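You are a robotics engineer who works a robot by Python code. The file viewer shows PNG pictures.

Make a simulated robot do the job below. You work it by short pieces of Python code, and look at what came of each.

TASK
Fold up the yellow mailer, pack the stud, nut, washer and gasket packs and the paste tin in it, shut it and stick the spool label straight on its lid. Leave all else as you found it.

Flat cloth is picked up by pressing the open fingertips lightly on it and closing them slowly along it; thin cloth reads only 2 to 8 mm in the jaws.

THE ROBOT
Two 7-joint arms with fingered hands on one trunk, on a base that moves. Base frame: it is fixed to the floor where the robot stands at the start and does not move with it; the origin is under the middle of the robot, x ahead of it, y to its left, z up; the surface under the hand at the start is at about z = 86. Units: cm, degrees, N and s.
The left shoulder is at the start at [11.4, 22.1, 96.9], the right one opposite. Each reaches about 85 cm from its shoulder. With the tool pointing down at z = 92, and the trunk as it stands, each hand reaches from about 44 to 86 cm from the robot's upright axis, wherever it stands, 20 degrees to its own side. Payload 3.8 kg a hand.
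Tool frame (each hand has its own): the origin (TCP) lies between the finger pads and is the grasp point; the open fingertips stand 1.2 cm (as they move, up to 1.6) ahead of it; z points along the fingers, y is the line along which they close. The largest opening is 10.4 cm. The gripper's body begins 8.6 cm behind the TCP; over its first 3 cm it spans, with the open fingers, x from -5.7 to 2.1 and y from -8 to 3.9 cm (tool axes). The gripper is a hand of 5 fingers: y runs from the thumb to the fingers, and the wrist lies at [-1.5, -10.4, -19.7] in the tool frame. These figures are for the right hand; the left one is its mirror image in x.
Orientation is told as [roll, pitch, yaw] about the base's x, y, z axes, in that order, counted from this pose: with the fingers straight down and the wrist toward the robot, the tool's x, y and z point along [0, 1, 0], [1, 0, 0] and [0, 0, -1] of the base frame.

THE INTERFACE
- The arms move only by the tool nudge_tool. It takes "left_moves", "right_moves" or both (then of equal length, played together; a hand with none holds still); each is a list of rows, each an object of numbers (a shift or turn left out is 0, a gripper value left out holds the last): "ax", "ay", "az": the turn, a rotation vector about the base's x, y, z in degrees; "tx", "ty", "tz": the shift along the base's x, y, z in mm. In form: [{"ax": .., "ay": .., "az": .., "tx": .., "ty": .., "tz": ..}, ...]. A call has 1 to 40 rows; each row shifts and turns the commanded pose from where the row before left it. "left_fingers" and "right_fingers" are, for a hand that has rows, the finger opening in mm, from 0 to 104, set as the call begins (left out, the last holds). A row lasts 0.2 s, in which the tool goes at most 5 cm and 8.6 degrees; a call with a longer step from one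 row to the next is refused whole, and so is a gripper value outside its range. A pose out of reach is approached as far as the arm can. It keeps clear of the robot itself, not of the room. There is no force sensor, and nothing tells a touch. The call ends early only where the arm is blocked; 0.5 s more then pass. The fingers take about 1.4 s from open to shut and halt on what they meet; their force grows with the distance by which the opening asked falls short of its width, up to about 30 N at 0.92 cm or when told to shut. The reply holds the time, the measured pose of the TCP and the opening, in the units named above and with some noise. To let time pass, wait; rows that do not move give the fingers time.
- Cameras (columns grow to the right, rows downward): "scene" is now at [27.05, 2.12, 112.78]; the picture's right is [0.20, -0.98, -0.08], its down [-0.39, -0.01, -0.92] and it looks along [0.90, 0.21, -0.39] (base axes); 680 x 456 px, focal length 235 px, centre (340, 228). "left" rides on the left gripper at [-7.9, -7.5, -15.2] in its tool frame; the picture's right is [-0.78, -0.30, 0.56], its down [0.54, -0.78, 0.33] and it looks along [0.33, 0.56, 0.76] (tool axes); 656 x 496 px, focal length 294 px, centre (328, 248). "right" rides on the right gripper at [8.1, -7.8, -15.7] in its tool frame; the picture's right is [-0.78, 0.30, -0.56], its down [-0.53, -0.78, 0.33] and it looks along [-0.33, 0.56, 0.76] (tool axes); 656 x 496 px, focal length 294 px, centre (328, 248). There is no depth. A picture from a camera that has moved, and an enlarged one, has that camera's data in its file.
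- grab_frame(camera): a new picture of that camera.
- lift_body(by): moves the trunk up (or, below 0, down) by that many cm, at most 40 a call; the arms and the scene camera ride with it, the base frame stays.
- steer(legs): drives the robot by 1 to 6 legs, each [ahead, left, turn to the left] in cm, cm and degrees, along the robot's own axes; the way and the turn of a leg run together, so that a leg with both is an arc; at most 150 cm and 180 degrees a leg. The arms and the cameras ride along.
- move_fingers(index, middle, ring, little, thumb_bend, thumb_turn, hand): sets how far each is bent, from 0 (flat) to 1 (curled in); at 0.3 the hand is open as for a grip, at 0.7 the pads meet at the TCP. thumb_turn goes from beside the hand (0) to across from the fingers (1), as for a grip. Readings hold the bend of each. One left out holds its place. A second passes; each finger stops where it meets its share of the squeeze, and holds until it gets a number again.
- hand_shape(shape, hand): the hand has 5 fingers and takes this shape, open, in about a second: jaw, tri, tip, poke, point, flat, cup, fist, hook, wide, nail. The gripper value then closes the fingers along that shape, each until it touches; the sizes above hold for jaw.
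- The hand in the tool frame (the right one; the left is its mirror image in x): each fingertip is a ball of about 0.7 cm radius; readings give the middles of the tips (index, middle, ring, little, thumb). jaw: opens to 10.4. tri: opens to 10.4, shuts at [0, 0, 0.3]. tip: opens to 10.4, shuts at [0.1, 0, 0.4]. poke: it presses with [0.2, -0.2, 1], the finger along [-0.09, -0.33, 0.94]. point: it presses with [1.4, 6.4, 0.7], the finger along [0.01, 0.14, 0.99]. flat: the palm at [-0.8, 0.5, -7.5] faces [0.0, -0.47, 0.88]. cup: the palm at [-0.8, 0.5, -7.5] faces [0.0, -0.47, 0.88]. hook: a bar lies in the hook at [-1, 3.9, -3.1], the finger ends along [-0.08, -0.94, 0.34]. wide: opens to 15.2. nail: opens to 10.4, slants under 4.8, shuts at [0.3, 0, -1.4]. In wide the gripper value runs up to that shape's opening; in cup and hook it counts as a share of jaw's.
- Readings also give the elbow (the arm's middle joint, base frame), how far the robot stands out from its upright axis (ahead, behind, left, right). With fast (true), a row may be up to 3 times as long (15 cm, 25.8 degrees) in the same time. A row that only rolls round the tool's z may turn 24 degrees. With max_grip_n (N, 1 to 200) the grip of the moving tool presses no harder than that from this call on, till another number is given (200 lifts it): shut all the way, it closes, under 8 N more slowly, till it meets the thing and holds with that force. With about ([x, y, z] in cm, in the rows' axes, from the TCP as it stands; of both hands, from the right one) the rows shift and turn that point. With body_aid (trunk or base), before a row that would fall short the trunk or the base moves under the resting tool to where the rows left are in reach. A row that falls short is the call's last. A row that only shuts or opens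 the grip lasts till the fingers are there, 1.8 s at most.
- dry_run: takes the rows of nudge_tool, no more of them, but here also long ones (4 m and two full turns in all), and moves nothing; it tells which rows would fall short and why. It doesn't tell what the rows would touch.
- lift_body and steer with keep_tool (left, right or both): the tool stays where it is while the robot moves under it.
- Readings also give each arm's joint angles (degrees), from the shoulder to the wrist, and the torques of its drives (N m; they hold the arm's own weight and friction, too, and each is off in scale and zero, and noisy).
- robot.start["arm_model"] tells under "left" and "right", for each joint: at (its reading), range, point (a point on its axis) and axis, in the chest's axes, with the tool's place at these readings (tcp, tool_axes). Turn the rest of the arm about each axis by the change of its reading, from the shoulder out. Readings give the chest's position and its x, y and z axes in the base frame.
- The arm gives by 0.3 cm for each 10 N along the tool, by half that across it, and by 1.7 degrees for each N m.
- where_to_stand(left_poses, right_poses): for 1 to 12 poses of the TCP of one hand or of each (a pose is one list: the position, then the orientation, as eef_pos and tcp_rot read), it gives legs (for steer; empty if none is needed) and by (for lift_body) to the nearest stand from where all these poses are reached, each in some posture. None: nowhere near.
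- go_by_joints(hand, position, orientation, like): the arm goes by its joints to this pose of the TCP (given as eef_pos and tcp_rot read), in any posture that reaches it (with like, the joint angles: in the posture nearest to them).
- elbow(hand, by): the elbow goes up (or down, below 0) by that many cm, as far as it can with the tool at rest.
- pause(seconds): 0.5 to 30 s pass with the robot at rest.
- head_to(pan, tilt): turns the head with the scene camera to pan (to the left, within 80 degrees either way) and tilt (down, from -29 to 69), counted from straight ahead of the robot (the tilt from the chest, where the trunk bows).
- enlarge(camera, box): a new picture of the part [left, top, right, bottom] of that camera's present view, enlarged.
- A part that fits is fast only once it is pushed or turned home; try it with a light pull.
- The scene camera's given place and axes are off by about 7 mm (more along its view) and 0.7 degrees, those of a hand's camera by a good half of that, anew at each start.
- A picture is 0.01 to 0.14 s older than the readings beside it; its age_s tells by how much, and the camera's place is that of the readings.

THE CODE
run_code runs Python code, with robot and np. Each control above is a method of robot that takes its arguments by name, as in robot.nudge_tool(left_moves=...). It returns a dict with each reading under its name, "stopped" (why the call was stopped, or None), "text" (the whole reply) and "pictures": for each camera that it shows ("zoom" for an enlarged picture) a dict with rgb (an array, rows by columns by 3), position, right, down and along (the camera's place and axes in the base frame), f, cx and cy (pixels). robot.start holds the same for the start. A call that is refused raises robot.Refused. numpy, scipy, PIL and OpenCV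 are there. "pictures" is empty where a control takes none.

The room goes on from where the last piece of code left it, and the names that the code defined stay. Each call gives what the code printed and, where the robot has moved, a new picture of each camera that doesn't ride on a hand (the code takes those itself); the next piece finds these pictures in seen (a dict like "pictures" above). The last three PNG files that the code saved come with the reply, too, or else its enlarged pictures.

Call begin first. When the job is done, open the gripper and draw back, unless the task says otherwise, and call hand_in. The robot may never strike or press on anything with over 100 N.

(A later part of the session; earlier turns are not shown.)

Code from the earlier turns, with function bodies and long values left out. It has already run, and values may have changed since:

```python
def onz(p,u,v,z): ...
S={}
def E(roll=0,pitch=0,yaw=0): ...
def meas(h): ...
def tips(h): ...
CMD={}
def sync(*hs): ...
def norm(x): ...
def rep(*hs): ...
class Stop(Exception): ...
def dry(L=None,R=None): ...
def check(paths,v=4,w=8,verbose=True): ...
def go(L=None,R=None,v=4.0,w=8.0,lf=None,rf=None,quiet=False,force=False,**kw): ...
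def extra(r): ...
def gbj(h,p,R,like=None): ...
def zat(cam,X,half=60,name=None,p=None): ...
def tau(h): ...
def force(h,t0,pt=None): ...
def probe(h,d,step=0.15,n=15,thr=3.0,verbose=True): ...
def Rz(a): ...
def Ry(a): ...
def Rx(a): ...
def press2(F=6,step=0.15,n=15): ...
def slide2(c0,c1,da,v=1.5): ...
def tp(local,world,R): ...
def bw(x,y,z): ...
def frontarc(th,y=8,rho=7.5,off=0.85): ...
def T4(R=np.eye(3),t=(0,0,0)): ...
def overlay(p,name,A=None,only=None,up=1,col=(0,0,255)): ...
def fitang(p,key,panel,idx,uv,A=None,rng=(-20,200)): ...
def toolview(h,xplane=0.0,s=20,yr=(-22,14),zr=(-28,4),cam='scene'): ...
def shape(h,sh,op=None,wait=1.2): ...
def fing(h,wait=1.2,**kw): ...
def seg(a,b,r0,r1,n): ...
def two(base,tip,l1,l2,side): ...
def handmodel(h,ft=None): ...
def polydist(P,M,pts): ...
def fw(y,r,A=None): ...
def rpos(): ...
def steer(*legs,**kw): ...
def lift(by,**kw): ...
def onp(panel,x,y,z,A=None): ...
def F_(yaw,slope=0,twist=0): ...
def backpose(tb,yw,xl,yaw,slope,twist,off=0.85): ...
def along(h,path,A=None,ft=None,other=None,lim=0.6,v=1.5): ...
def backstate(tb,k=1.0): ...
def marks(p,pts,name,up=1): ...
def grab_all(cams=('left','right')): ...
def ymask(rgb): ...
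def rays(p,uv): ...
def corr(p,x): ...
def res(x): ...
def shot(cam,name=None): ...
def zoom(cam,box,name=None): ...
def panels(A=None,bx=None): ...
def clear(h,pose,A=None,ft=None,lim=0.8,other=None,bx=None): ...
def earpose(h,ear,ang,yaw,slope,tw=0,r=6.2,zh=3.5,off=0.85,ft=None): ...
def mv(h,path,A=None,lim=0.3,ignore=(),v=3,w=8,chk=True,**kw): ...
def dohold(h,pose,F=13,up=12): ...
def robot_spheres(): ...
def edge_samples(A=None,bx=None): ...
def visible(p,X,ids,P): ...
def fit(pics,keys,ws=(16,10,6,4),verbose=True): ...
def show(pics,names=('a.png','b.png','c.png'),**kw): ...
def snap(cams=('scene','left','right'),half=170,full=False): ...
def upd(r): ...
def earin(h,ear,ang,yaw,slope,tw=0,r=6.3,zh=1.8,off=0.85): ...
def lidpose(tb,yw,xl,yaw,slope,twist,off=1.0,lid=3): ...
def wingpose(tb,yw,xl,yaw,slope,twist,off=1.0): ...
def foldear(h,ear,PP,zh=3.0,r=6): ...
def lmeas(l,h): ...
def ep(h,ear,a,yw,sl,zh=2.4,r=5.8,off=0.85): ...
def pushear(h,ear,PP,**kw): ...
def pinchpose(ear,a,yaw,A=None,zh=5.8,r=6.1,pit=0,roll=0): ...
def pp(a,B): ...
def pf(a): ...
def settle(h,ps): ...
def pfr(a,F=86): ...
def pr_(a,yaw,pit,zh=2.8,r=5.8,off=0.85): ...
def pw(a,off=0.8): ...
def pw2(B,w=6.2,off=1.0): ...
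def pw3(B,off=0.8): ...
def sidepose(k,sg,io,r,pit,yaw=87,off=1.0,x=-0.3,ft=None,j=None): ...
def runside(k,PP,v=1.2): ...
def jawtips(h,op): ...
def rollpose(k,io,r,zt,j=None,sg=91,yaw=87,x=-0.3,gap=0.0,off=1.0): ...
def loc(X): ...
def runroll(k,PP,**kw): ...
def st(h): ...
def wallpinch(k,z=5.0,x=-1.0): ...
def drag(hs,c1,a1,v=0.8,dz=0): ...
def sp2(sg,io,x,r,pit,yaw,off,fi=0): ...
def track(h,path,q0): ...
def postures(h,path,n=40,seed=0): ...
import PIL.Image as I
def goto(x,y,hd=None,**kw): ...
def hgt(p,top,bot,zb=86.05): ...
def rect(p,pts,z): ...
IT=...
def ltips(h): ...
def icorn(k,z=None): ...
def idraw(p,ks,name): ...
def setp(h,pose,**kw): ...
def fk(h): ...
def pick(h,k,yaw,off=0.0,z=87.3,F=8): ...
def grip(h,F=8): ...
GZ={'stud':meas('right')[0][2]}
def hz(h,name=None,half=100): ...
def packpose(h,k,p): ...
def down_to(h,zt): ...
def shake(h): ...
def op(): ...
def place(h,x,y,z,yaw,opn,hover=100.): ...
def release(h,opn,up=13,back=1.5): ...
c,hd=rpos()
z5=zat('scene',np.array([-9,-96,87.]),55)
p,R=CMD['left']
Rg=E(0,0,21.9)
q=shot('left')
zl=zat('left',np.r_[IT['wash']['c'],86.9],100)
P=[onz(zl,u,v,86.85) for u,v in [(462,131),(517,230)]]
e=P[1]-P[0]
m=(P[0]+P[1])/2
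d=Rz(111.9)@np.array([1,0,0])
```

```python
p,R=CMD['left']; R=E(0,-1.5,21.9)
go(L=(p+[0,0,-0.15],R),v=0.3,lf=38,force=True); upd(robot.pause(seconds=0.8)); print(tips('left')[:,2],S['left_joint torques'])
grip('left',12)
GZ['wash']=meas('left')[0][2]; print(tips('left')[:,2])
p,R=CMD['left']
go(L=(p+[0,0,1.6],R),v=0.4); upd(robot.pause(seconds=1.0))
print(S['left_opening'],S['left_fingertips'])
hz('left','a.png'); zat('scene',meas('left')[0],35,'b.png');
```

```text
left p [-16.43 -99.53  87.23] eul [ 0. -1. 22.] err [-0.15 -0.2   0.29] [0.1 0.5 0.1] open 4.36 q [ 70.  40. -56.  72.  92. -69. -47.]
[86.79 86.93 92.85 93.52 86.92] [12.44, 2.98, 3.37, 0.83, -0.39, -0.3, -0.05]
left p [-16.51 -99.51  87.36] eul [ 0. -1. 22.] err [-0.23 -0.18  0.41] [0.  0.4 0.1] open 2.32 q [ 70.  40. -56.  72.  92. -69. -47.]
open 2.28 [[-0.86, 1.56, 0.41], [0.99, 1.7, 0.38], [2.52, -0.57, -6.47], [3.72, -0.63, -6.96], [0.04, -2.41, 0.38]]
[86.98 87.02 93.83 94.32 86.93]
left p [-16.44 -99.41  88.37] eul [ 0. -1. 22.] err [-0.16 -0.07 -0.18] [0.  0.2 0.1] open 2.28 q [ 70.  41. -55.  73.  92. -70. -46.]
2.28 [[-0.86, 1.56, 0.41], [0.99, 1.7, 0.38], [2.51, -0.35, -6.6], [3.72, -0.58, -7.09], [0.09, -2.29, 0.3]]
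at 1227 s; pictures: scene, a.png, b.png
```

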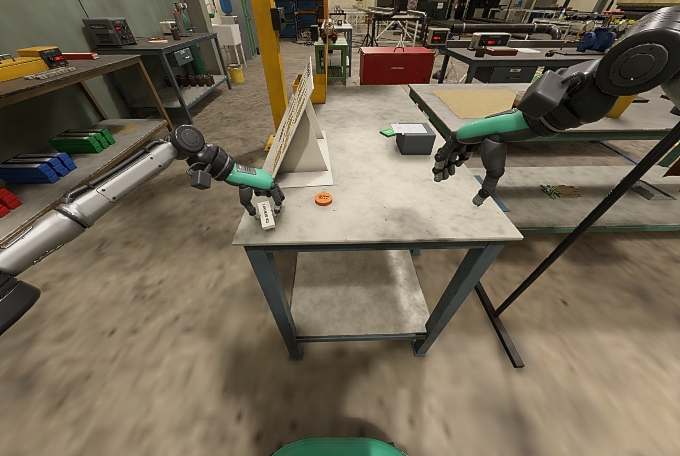

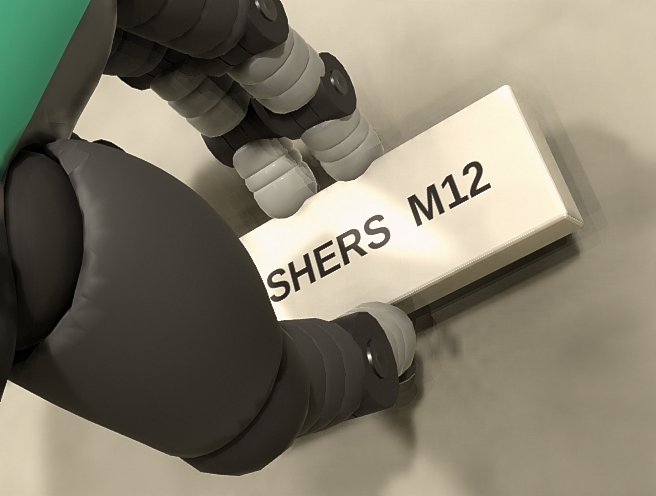

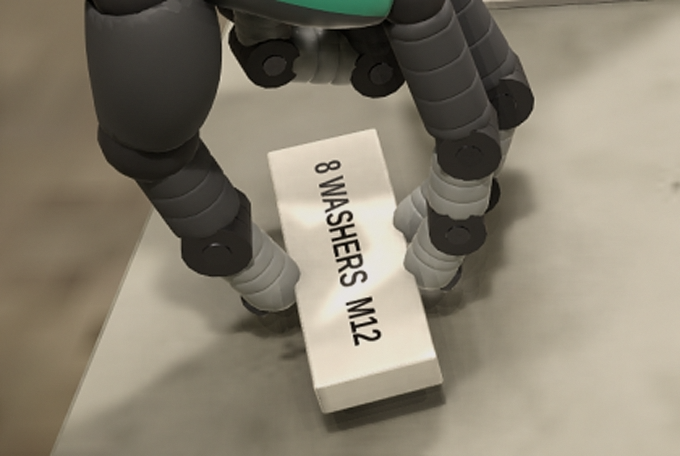

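```python
shake('left'); hz('left','a.png'); 
rows=[]
for i in range(4): rows+=[{'tz':25},{'tz':-25}]
upd(robot.nudge_tool(left_moves=rows)); upd(robot.pause(seconds=5))
print(S['left_opening'],S['left_fingertips'])
hz('left','b.png'); zat('scene',meas('left')[0],35,'c.png');
```

```text
2.18 [[-0.83, 1.75, 0.48], [0.89, 1.77, 0.35], [2.51, -0.35, -6.6], [3.72, -0.58, -7.09], [-0.01, -2.26, 0.29]]
2.1 [[-0.91, 1.71, 0.52], [0.87, 1.85, 0.52], [2.51, -0.35, -6.6], [3.72, -0.58, -7.09], [-0.01, -2.19, 0.36]]
at 1239 s; pictures: scene, a.png, b.png, c.png
```

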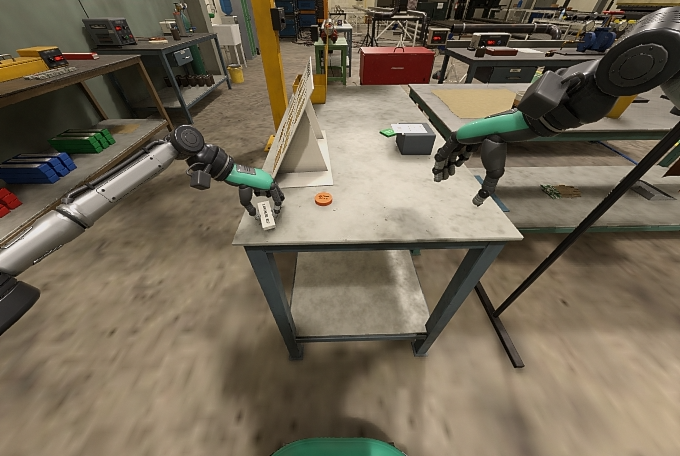

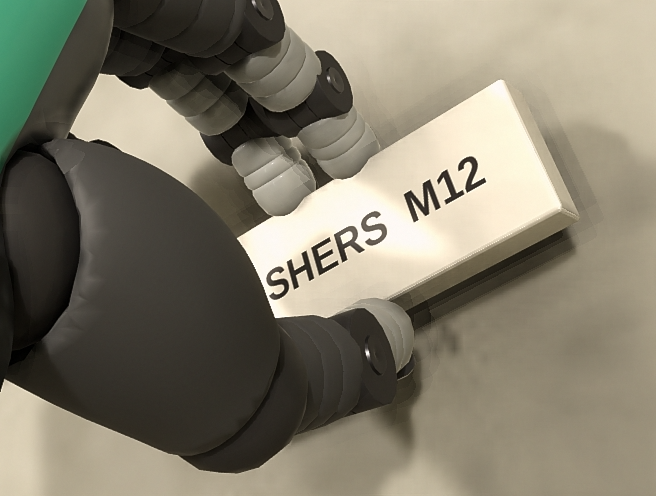

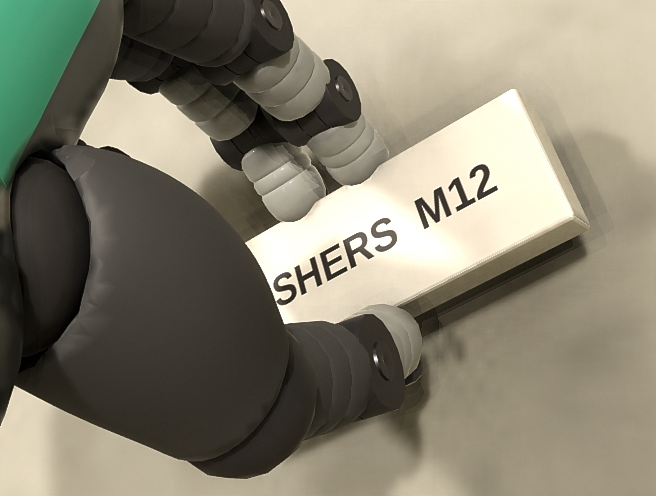

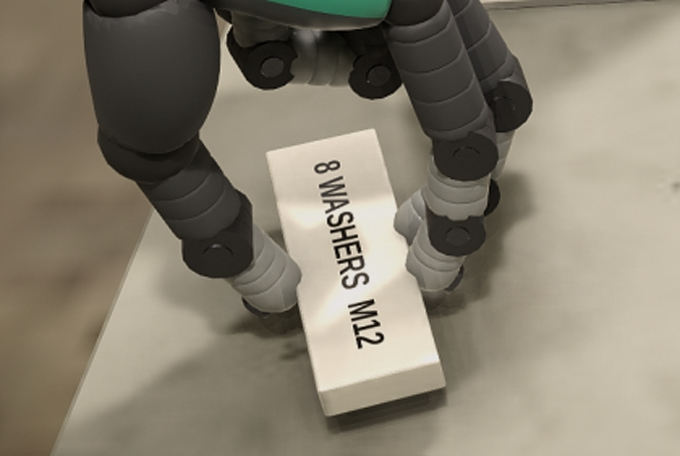

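```python
BOXL=[300,270,470,398]
def fz(h,box,name=None):
    return zoom(h,box,name)
a0=fz('left',BOXL,'a.png')
upd(robot.pause(seconds=25))
a1=fz('left',BOXL,'b.png')
print(S['left_opening'],S['left_fingertips'])
d=np.abs(a0['rgb'].astype(int)-a1['rgb'].astype(int)).sum(2); I.fromarray(np.clip(d*2,0,255).astype(np.uint8)).save('c.png')
```

```text
2.31 [[-0.89, 1.7, 0.42], [0.87, 1.85, 0.52], [2.51, -0.35, -6.6], [3.72, -0.58, -7.09], [-0.06, -2.33, 0.33]]
at 1264 s; pictures: scene, a.png, b.png, c.png
```

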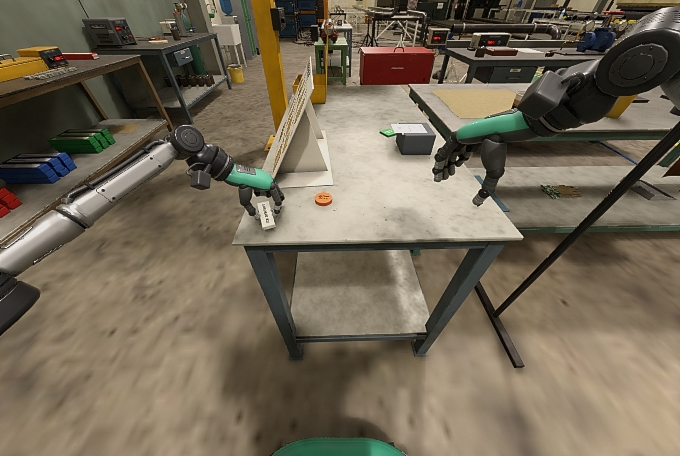

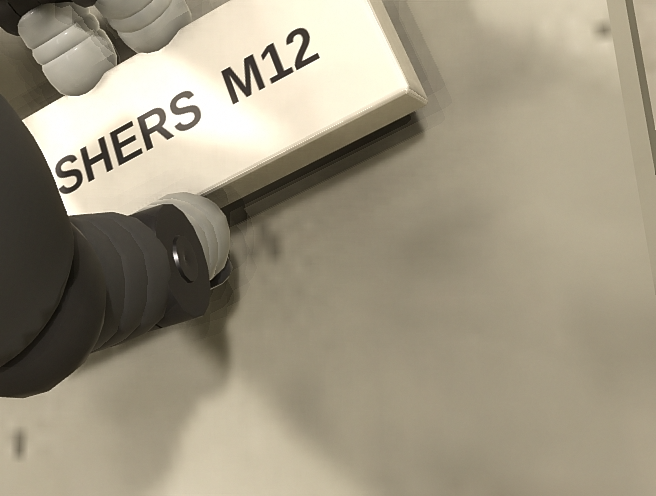

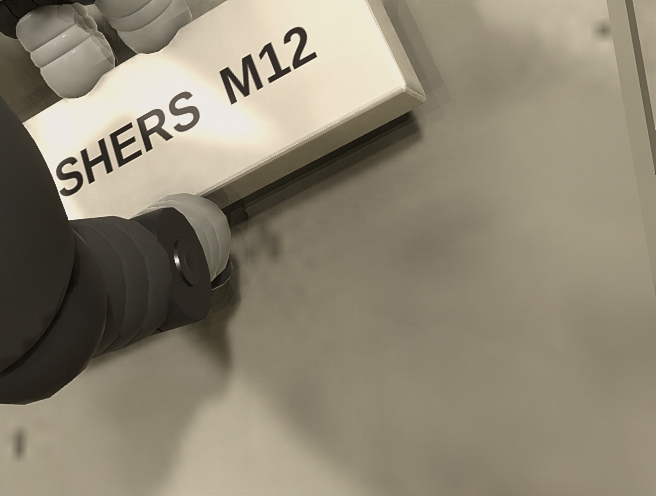

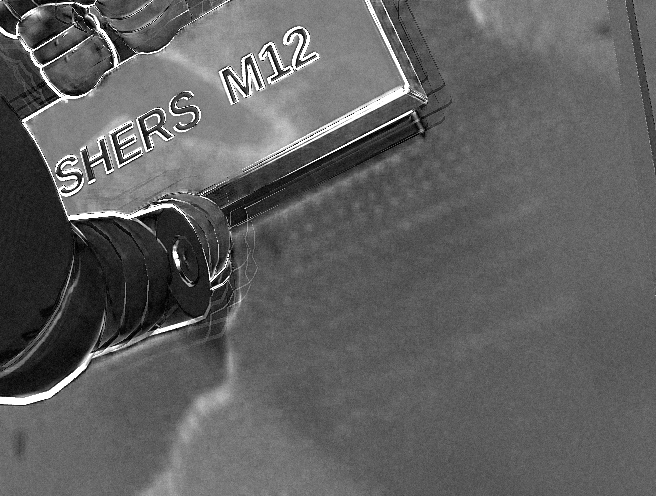

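```python
sync('left','right'); c,hd=rpos(); p,R=CMD['left']
go(L=[(p+[0,-2,8],R),(np.array([c[0]-26,c[1]+50,104.]),E(0,0,55))],v=2.5,w=5)
shape('right','tri',op=75,wait=2)
IT['tin']['c']=np.array([-2.2,-92.2])
mv('right',[(np.r_[IT['tin']['c']+[4,-4],100.],E(0,0,125)),(np.r_[IT['tin']['c'],96.],E(0,0,125))],v=3)
upd(robot.pause(seconds=0.8)); print(op(),S['right_fingertips'])
q=shot('right'); idraw(q,['tin'],'a.png')
zr=zat('right',np.r_[IT['tin']['c'],87.3],70); idraw(zr,['tin'],'b.png')
```

```text
left p [ -25.61 -110.62  104.06] eul [-0.  0. 55.] err [ 0.08 -0.11  0.06] [-0.3 -0.3 -0.1] open 0.02 q [ 74.  74. -46. 112.  91. -74.   2.]
(0.02, 7.54) [[0.89, 4.48, 0.39], [-0.98, 4.39, 0.36], [-2.46, -0.73, -5.52], [-3.57, -0.9, -6.24], [0.01, -4.57, 0.29]]
at 1277 s; pictures: scene, a.png, b.png
```

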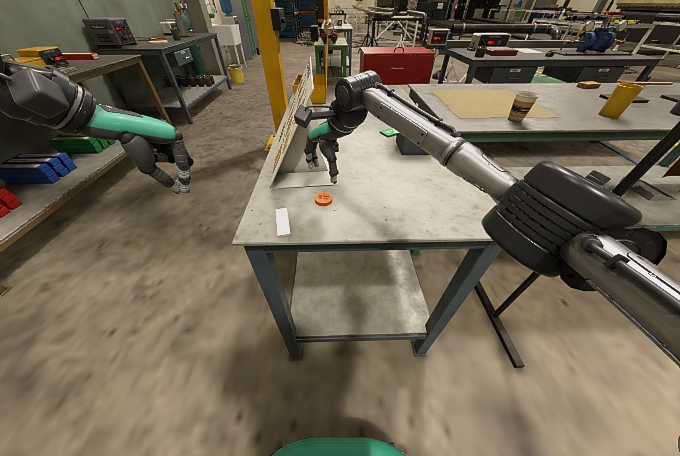

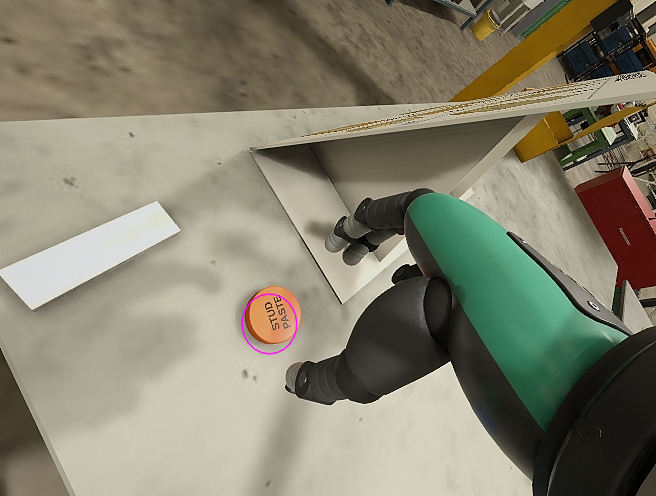

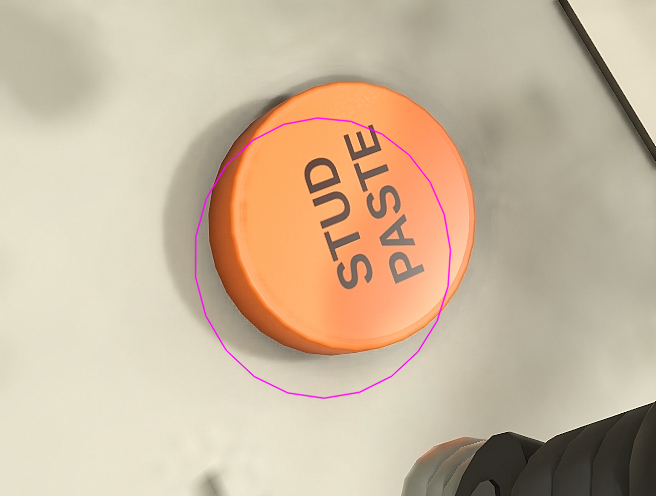

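```python
T=onz(zr,350,213,87.29); print('tin',T,[onz(zr,u,v,87.29) for u,v in [(228,215),(474,210),(345,82),(352,343)]])
IT['tin']['c']=T[:2]
c,hd=rpos()
mv('right',[(np.r_[IT['tin']['c']+[4,-4],100.],E(0,0,125)),(np.array([c[0]+22,c[1]+52,104.]),E(0,0,120))],v=3)
z5=zat('scene',np.array([-12,-101,87.]),45,'a.png')
p,R=CMD['left']; go(L=(p+[0,0,0.01],R),lf=50,max_grip_n=200,force=True)
go(L=(np.array([-12,-101,96.]),E(0,0,12)),v=3); upd(robot.pause(seconds=0.5))
zl=zat('left',np.array([-12,-102,86.9]),130,'b.png')
```

```text
tin [ -2.63 -91.48  87.29] [array([ -3.69, -93.56,  87.29]), array([ -1.45, -89.12,  87.29]), array([ -4.85, -90.35,  87.29]), array([ -0.59, -92.58,  87.29])]
left p [ -25.65 -110.64  104.2 ] eul [-0.  0. 55.] err [ 0.04 -0.12  0.19] [-0.2 -0.2 -0.1] open 4.88 q [ 74.  74. -46. 112.  91. -74.   2.]
left p [ -11.89 -101.05   96.  ] eul [-0.  0. 12.] err [ 0.11 -0.05  0.  ] [-0.4 -0.1 -0.3] open 4.88 q [ 79.  36. -55.  73.  95. -81. -46.]
at 1285 s; pictures: scene, a.png, b.png
```

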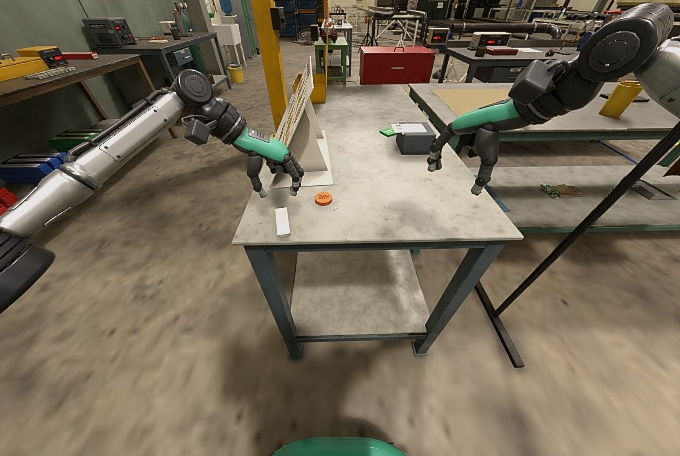

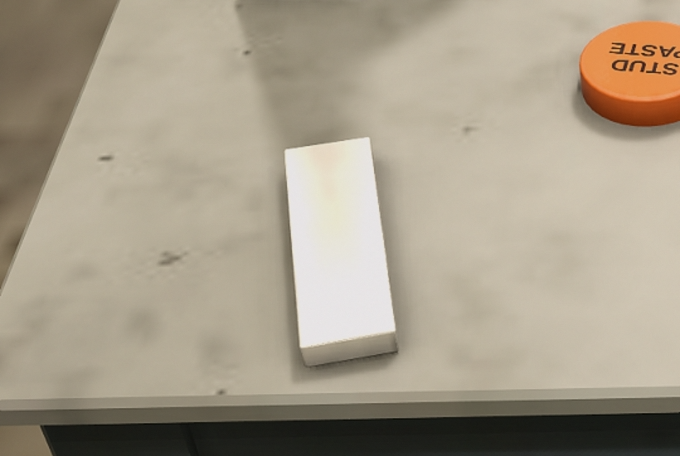

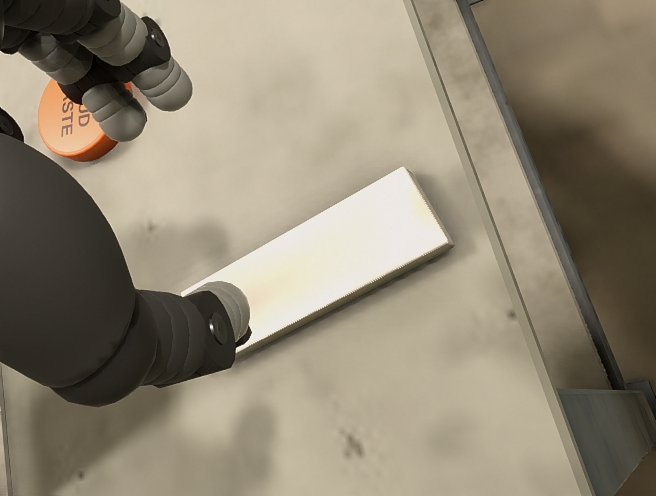

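```python
rect(z5,[(285,150),(369,138),(395,330),(300,348)],86.85)
A_=onz(zl,403,167,86.85); B_=onz(zl,448,242,86.85); C_=onz(zl,183,294,86.85)
ang=np.degrees(np.arctan2(*(C_-A_)[1::-1])); d=Rz(ang)@np.array([1,0,0]); cw=(A_+B_)/2+5*d
print(A_,B_,np.linalg.norm(A_-B_),ang,cw)
print('edge',[onz(zl,u,v,86.05) for u,v in [(404,0),(470,195),(540,400),(570,490)]])
print('edge scene',[onz(z5,u,v,86.05) for u,v in [(20,400),(340,395),(670,386)]])
```

```text
[[-14.654963454790249, -96.4479008721211], [-11.792554071041327, -95.8408238934449], [-9.637852001795553, -105.44198012645737], [-12.507563801014255, -106.17294962440698]] len [2.93 9.84 2.96 9.96] ang [  11.97  -77.35 -165.71  102.45] c [ -12.15 -100.98   86.85]
[  -9.9  -105.32   86.85] [ -12.74 -105.99   86.85] 2.9234604431178117 103.11578919354184 [ -12.46 -100.79   86.85]
edge [array([  -3.3 , -107.09,   86.05]), array([ -11.26, -107.01,   86.05]), array([ -17.67, -106.97,   86.05]), array([ -20.02, -106.93,   86.05])]
edge scene [array([ -21.08, -107.46,   86.05]), array([ -11.2 , -107.46,   86.05]), array([  -0.94, -107.29,   86.05])]
at 1285 s; pictures: none, as the robot has not moved
```

```python
IT['wash'].update(c=cw[:2],a=ang)
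pick('left','wash',ang-90,off=-2.4*(-1)*-1*-1 if False else 2.4,z=87.25)
print('TCP',meas('left')[0])
hz('left','a.png',130); zat('scene',meas('left')[0],45,'b.png');
```

```text
left p [ -11.73 -103.18   87.47] eul [-0. -0. 13.] err [ 0.18 -0.05  0.22] [-0.1 -0.2 -0.2] open 4.88 q [ 69.  40. -58.  80.  92. -71. -47.]
tips z [86.97 87.03 93.01 93.59 87.1 ]
TCP [ -11.73 -103.2    87.44]
at 1288 s; pictures: scene, a.png, b.png
```

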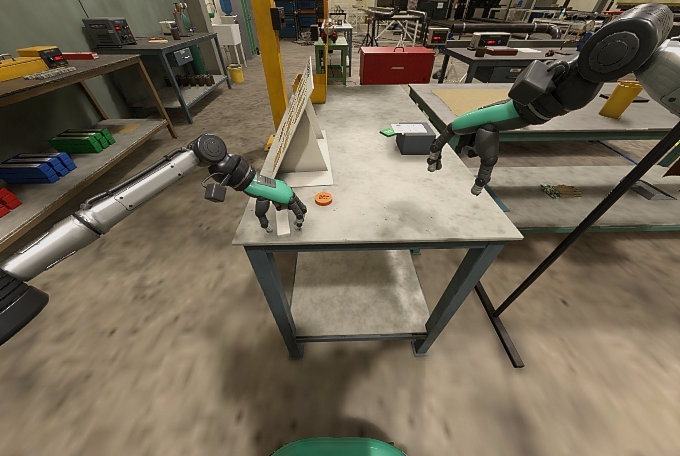

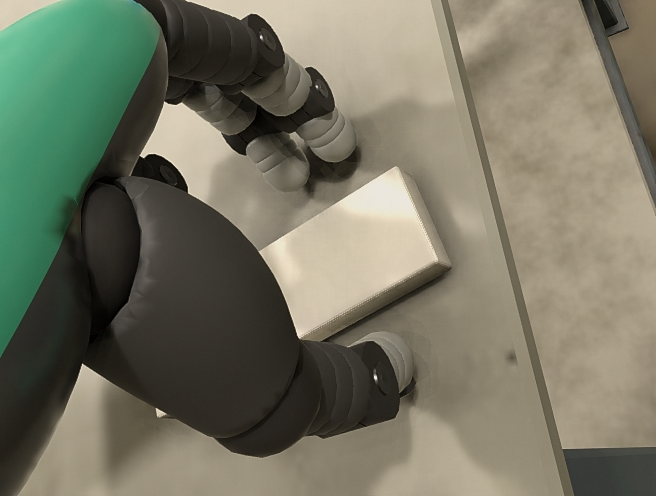

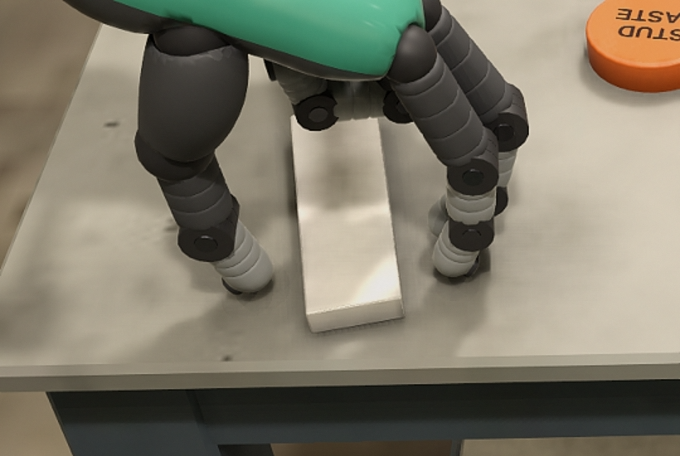

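```python
p,R=CMD['left']
go(L=(p+[-0.1,0,-0.2],R),v=0.3,force=True); upd(robot.pause(seconds=0.5))
grip('left',6)
p0=meas('left')[0]; p,R=CMD['left']; print(p0,tips('left')[:,2])
go(L=(p+[0,-3.0,0.03],E(0,0,2)),v=0.5,w=2); upd(robot.pause(seconds=0.5))
print(S['left_opening'])
zl=hz('left','a.png',130); z5=zat('scene',np.array([-12,-105,87.]),40,'b.png');
```

```text
left p [ -11.96 -103.21   87.26] eul [-0. -0. 13.] err [ 0.05 -0.08  0.21] [-0.2 -0.1 -0.2] open 4.88 q [ 69.  40. -58.  80.  92. -71. -47.]
left p [ -11.97 -103.21   87.28] eul [-0. -0. 13.] err [ 0.04 -0.08  0.22] [-0.1 -0.2 -0.2] open 2.29 q [ 69.  40. -58.  80.  92. -71. -47.]
open 2.41 [[-0.88, 1.66, 0.43], [0.94, 1.82, 0.43], [2.41, -0.46, -6.57], [3.78, -0.65, -6.96], [-0.0, -2.3, 0.26]]
[ -11.96 -103.22   87.26] [86.84 86.83 93.82 94.21 87.  ]
left p [ -11.81 -106.22   87.31] eul [0. 0. 2.] err [ 0.2  -0.09  0.22] [0.2 0.1 0.1] open 2.42 q [ 68.  41. -57.  83.  96. -76. -55.]
2.42
at 1294 s; pictures: scene, a.png, b.png
```

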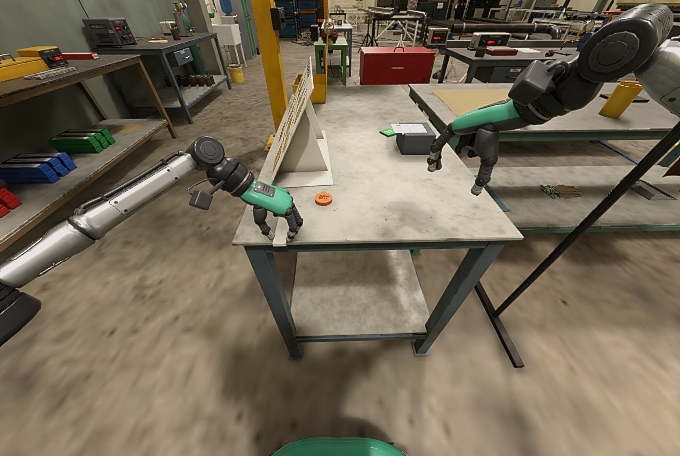

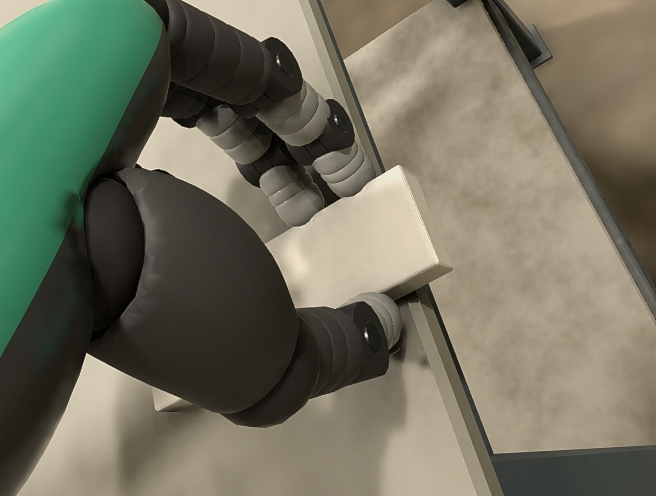

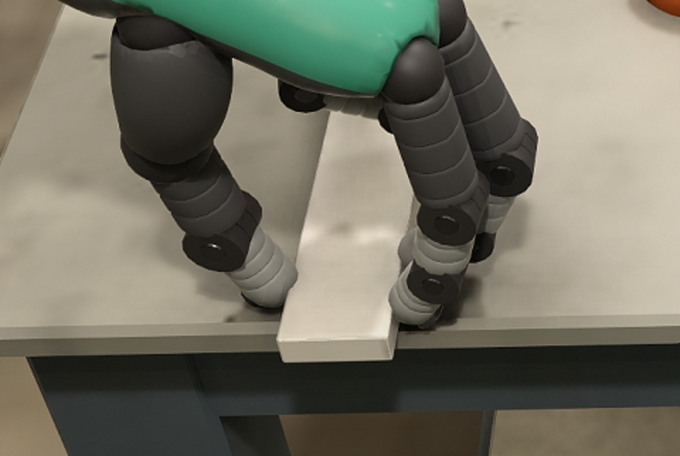

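```python
A_=onz(zl,398,165,86.85); B_=onz(zl,446,263,86.85); ed=[onz(zl,u,v,86.05) for u,v in [(306,0),(418,300),(488,490)]]
print(A_,B_,ed, onz(zl,153,397,86.85))
yend=(A_[1]+B_[1])/2; ye=np.mean([e[1] for e in ed]); print('overhang',ye-yend)
dy=-(3.9-(ye-yend)); p,R=CMD['left']
go(L=(p+[0,dy,0],R),v=0.4); upd(robot.pause(seconds=0.5))
zl=hz('left','a.png',130); z5=zat('scene',np.array([-12,-106,87.]),40,'b.png'); print(tips('left'))
```

```text
[ -10.4  -108.68   86.85] [ -13.41 -108.92   86.85] [array([  -2.76, -107.45,   86.05]), array([ -13.66, -107.56,   86.05]), array([ -18.23, -107.59,   86.05])] [-12.99 -98.86  86.85]
overhang 1.2697868649591157
left p [ -11.8  -108.92   87.31] eul [0. 0. 2.] err [ 0.21 -0.16  0.22] [0.2 0.1 0.1] open 2.42 q [ 65.  46. -56.  91.  96. -74. -52.]
[[ -10.12 -109.72   86.86]
 [ -10.03 -107.89   86.86]
 [ -12.31 -106.43   93.81]
 [ -12.58 -105.21   94.35]
 [ -14.11 -108.98   87.03]]
at 1297 s; pictures: scene, a.png, b.png
```

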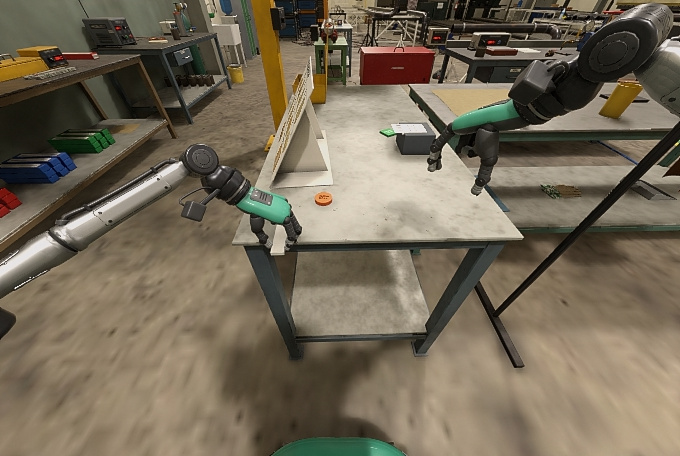

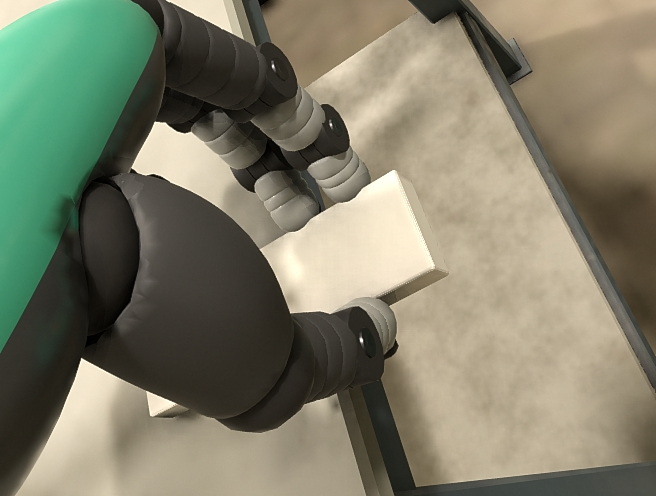

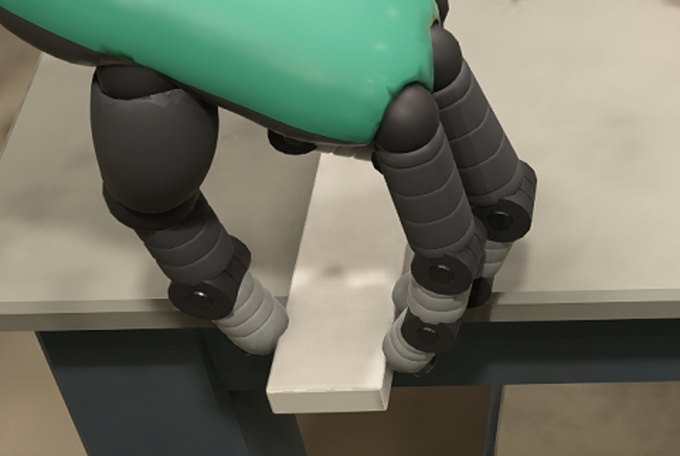

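```python
print('scene edge',[onz(z5,u,v,86.05)[1] for u,v in [(20,303),(120,301),(560,292),(670,289)]])
print('scene end',onz(z5,266,392,86.85),onz(z5,384,389,86.85),onz(z5,272,414,86.05),onz(z5,387,410,86.05))
ze=zat('left',np.array([-16.5,-107.3,86.05]),45,'a.png')
print('left end',onz(zl,392,170,86.85),onz(zl,441,270,86.85),onz(zl,148,392,86.85))
```

```text
scene edge [np.float64(-107.48308434834345), np.float64(-107.46633199292665), np.float64(-107.38465514667146), np.float64(-107.33580310566151)]
scene end [ -13.2  -111.49   86.85] [ -10.16 -111.45   86.85] [ -13.19 -111.56   86.05] [ -10.21 -111.49   86.05]
left end [ -10.46 -111.22   86.85] [ -13.55 -111.48   86.85] [ -12.8  -101.42   86.85]
at 1297 s; pictures: a.png
```

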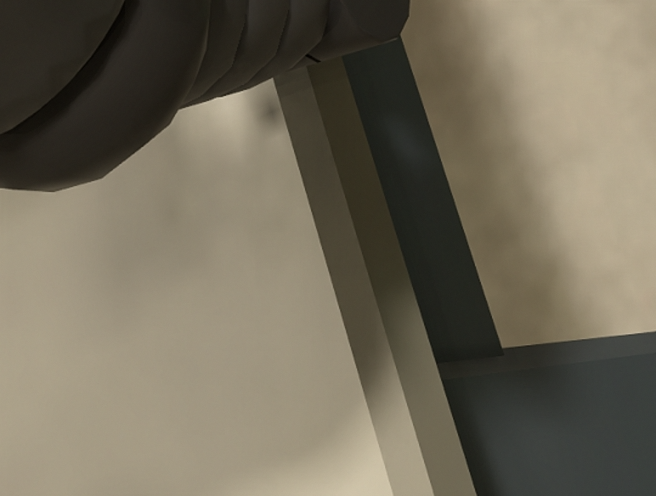

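```python
print([onz(ze,u,v,86.05) for u,v in [(275,80),(393,495)]],[onz(ze,u,v,85.6) for u,v in [(308,68),(434,495)]],[onz(ze,u,v,86.05) for u,v in [(308,68),(434,495)]])
```

```text
[array([ -14.99, -107.23,   86.05]), array([ -18.42, -107.24,   86.05])] [array([ -14.9 , -107.34,   85.6 ]), array([ -18.5 , -107.36,   85.6 ])] [array([ -15.02, -107.59,   86.05]), array([ -18.52, -107.61,   86.05])]
at 1297 s; pictures: none, as the robot has not moved
```

```python
p,R=CMD['left']
go(L=(p+[0,0,0.01],R),lf=44,force=True); upd(robot.pause(seconds=0.8))
zat('scene',np.array([-12,-106,87.]),40,'a.png')
go(L=(p+[-0.25,-0.45,0],R),v=0.3,force=True); upd(robot.pause(seconds=0.4))
go(L=(p+[-0.25,-0.45,-0.5],R),v=0.3,force=True); upd(robot.pause(seconds=0.6))
print(tips('left'))
zl=hz('left','b.png',130); z5=zat('scene',np.array([-12,-106,87.]),40,'c.png')
```

```text
left p [ -11.8  -108.89   87.28] eul [0. 0. 2.] err [ 0.21 -0.13  0.18] [0.1 0.  0.1] open 4.23 q [ 65.  46. -56.  91.  96. -74. -52.]
left p [ -12.13 -109.13   87.3 ] eul [0. 0. 2.] err [0.13 0.08 0.21] [0.1 0.  0.2] open 4.23 q [ 65.  46. -56.  92.  96. -74. -52.]
Traceback (most recent call last):
  File "code169", line 4, in <module>
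    go(L=(p+[-0.25,-0.45,0],R),v=0.3,force=True); upd(robot.pause(seconds=0.4))
                                                      ~~~~~~~~~~~^^^^^^^^^^^^^
Refused: 0.4 is not a number from 0.5 to 30
at 1300 s; pictures: scene, a.png
```

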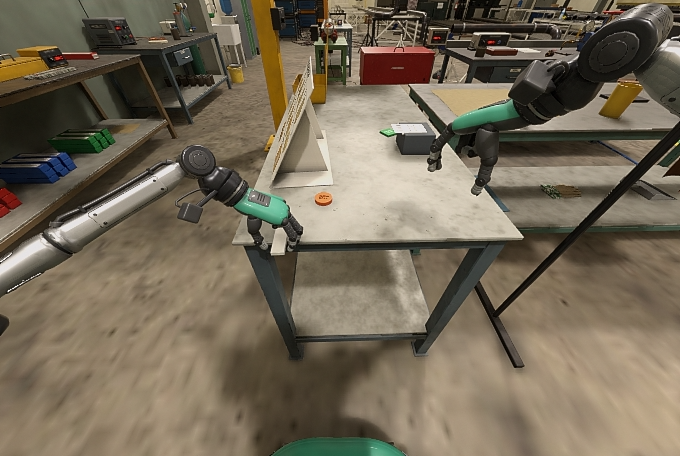

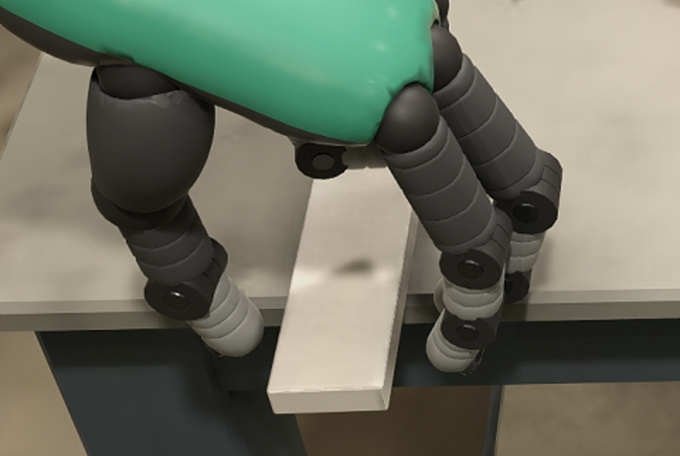

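```python
go(L=(p+[-0.2,-0.6,0],R),v=0.3,force=True); upd(robot.pause(seconds=0.5))
go(L=(p+[-0.2,-0.6,-0.5],R),v=0.3,force=True); upd(robot.pause(seconds=0.6))
print(tips('left'))
zl=hz('left','b.png',130); z5=zat('scene',np.array([-12,-106,87.]),40,'c.png')
```

```text
left p [ -12.01 -109.34   87.17] eul [0. 0. 2.] err [0.2  0.02 0.08] [ 0. -0.  0.] open 4.23 q [ 64.  47. -56.  92.  96. -74. -51.]
left p [ -12.19 -109.36   86.72] eul [0. 0. 2.] err [ 0.02 -0.01  0.13] [ 0. -0.  0.] open 4.23 q [ 64.  46. -56.  92.  96. -74. -52.]
[[  -9.36 -110.18   86.27]
 [  -9.32 -108.37   86.34]
 [ -12.94 -106.93   92.3 ]
 [ -13.12 -105.82   92.9 ]
 [ -15.17 -109.49   86.39]]
at 1302 s; pictures: scene, b.png, c.png
```

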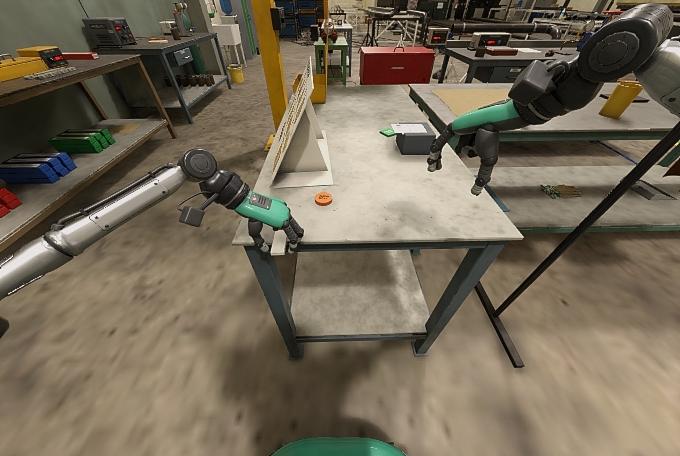

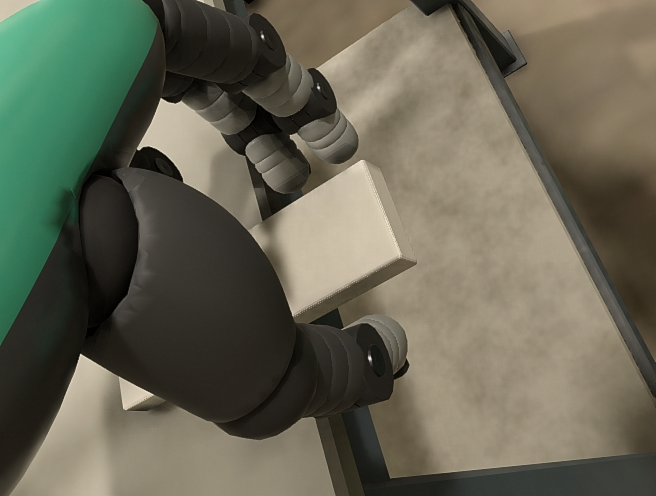

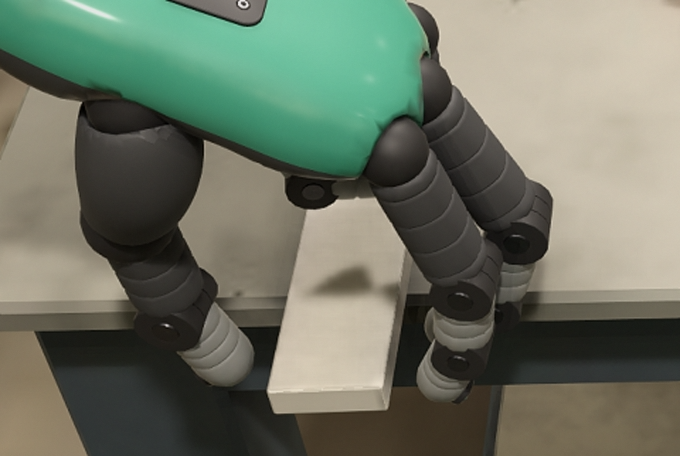

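```python
p,R=CMD['left']
go(L=(p+[0.2,0.05,0.12],R),v=0.3,force=True); upd(robot.pause(seconds=0.5)); print(tips('left')[:,2])
grip('left',18)
zat('scene',np.array([-12,-106,87.]),40,'a.png')
assert S['left_opening']>2.0
p,R=CMD['left']
go(L=[(p+[0,0,1.3],R)],v=0.3); 
go(L=[(p+[0,7,1.6],R)],v=1.0); upd(robot.pause(seconds=0.5))
print(S['left_opening'],S['left_fingertips'])
zl=hz('left','b.png',130); z5=zat('scene',meas('left')[0],40,'c.png')
```

```text
left p [ -11.77 -109.37   86.71] eul [0. 0. 2.] err [ 0.24 -0.07 -0.  ] [ 0. -0.  0.] open 4.23 q [ 64.  46. -56.  92.  96. -74. -52.]
[86.27 86.34 92.3  92.9  86.39]
left p [ -11.79 -109.36   86.71] eul [0. 0. 2.] err [ 0.23 -0.06 -0.01] [ 0. -0.  0.] open 2.35 q [ 64.  46. -56.  92.  96. -74. -52.]
open 2.0 [[-0.93, 1.52, 0.53], [0.83, 1.81, 0.38], [2.37, -0.67, -6.37], [3.53, -0.69, -6.96], [0.06, -2.26, 0.3]]
Traceback (most recent call last):
  File "code171", line 5, in <module>
    assert S['left_opening']>2.0
           ^^^^^^^^^^^^^^^^^^^^^
AssertionError
at 1305 s; pictures: scene, a.png
```

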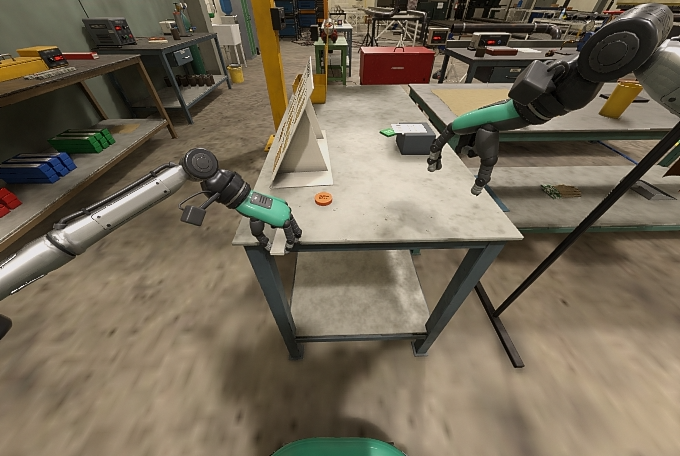

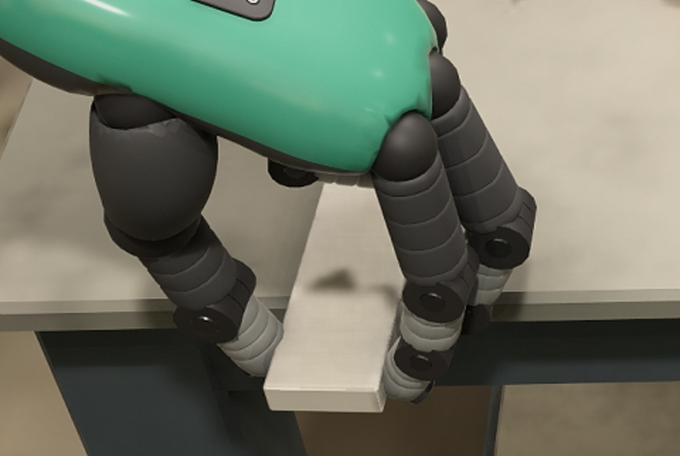

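```python
p,R=CMD['left']
go(L=[(p+[0,0,1.3],R)],v=0.3); 
go(L=[(p+[0,7,1.6],R)],v=1.0); upd(robot.pause(seconds=0.5))
print(S['left_opening'],S['left_fingertips'])
zl=hz('left','b.png',130); z5=zat('scene',meas('left')[0],40,'c.png')
```

```text
left p [ -11.83 -109.32   88.11] eul [0. 0. 2.] err [ 0.18 -0.01  0.09] [ 0. -0.  0.] open 1.98 q [ 65.  46. -56.  93.  96. -75. -50.]
left p [ -11.77 -102.43   88.46] eul [-0.  0.  2.] err [ 0.24 -0.13  0.14] [-0.1 -0.   0. ] open 1.98 q [ 72.  35. -56.  71.  95. -80. -59.]
1.98 [[-0.99, 1.63, 0.47], [0.83, 1.81, 0.38], [2.52, -0.4, -6.56], [3.65, -0.55, -6.9], [-0.13, -2.28, 0.33]]
at 1309 s; pictures: scene, b.png, c.png
```

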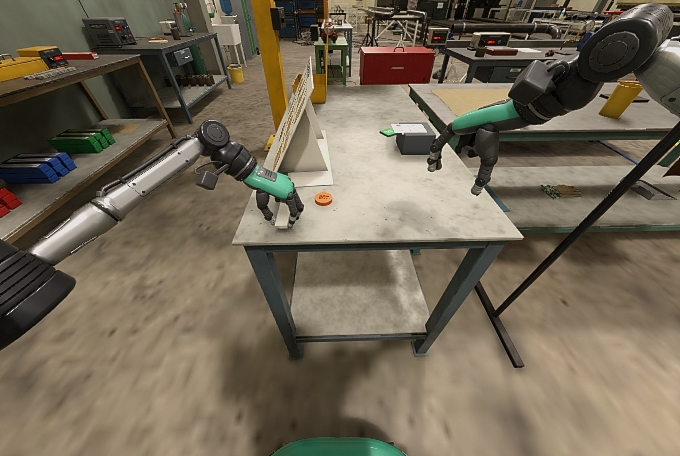

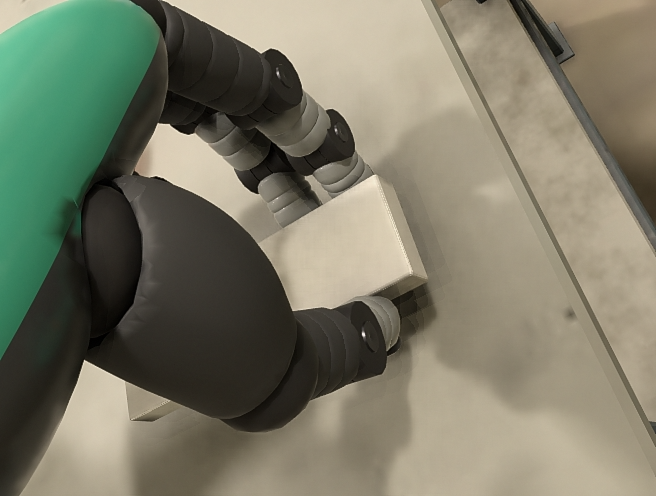

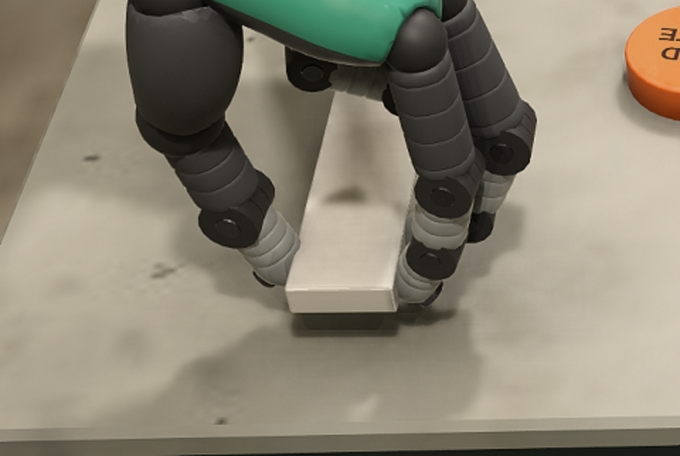

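```python
BOXL=[190,200,450,396]
fz('left',BOXL,'a.png')
for dz in (2,3,4):
    p,R=CMD['left']; go(L=(p+[0,0,dz],R),v=1.2,quiet=True); print(S['left_opening'],S['left_fingertips'][:2],S['left_fingertips'][4])
fz('left',BOXL,'b.png')
p,R=CMD['left']; go(L=[(p+[0,0,0],E(0,0,30)),(p+[-3,0,-5],E(0,0,10)),(p+[0,0,0],E(0,0,30))],v=2,w=5,quiet=True); print(S['left_opening'])
upd(robot.pause(seconds=5))
fz('left',BOXL,'c.png');
```

```text
2.0 [[-0.99, 1.63, 0.47], [0.83, 1.81, 0.38]] [-0.13, -2.28, 0.33]
2.0 [[-0.99, 1.63, 0.47], [0.83, 1.81, 0.38]] [-0.13, -2.28, 0.33]
1.96 [[-0.99, 1.63, 0.47], [0.83, 1.81, 0.38]] [-0.13, -2.28, 0.33]
1.92
at 1321 s; pictures: scene, a.png, b.png, c.png
```

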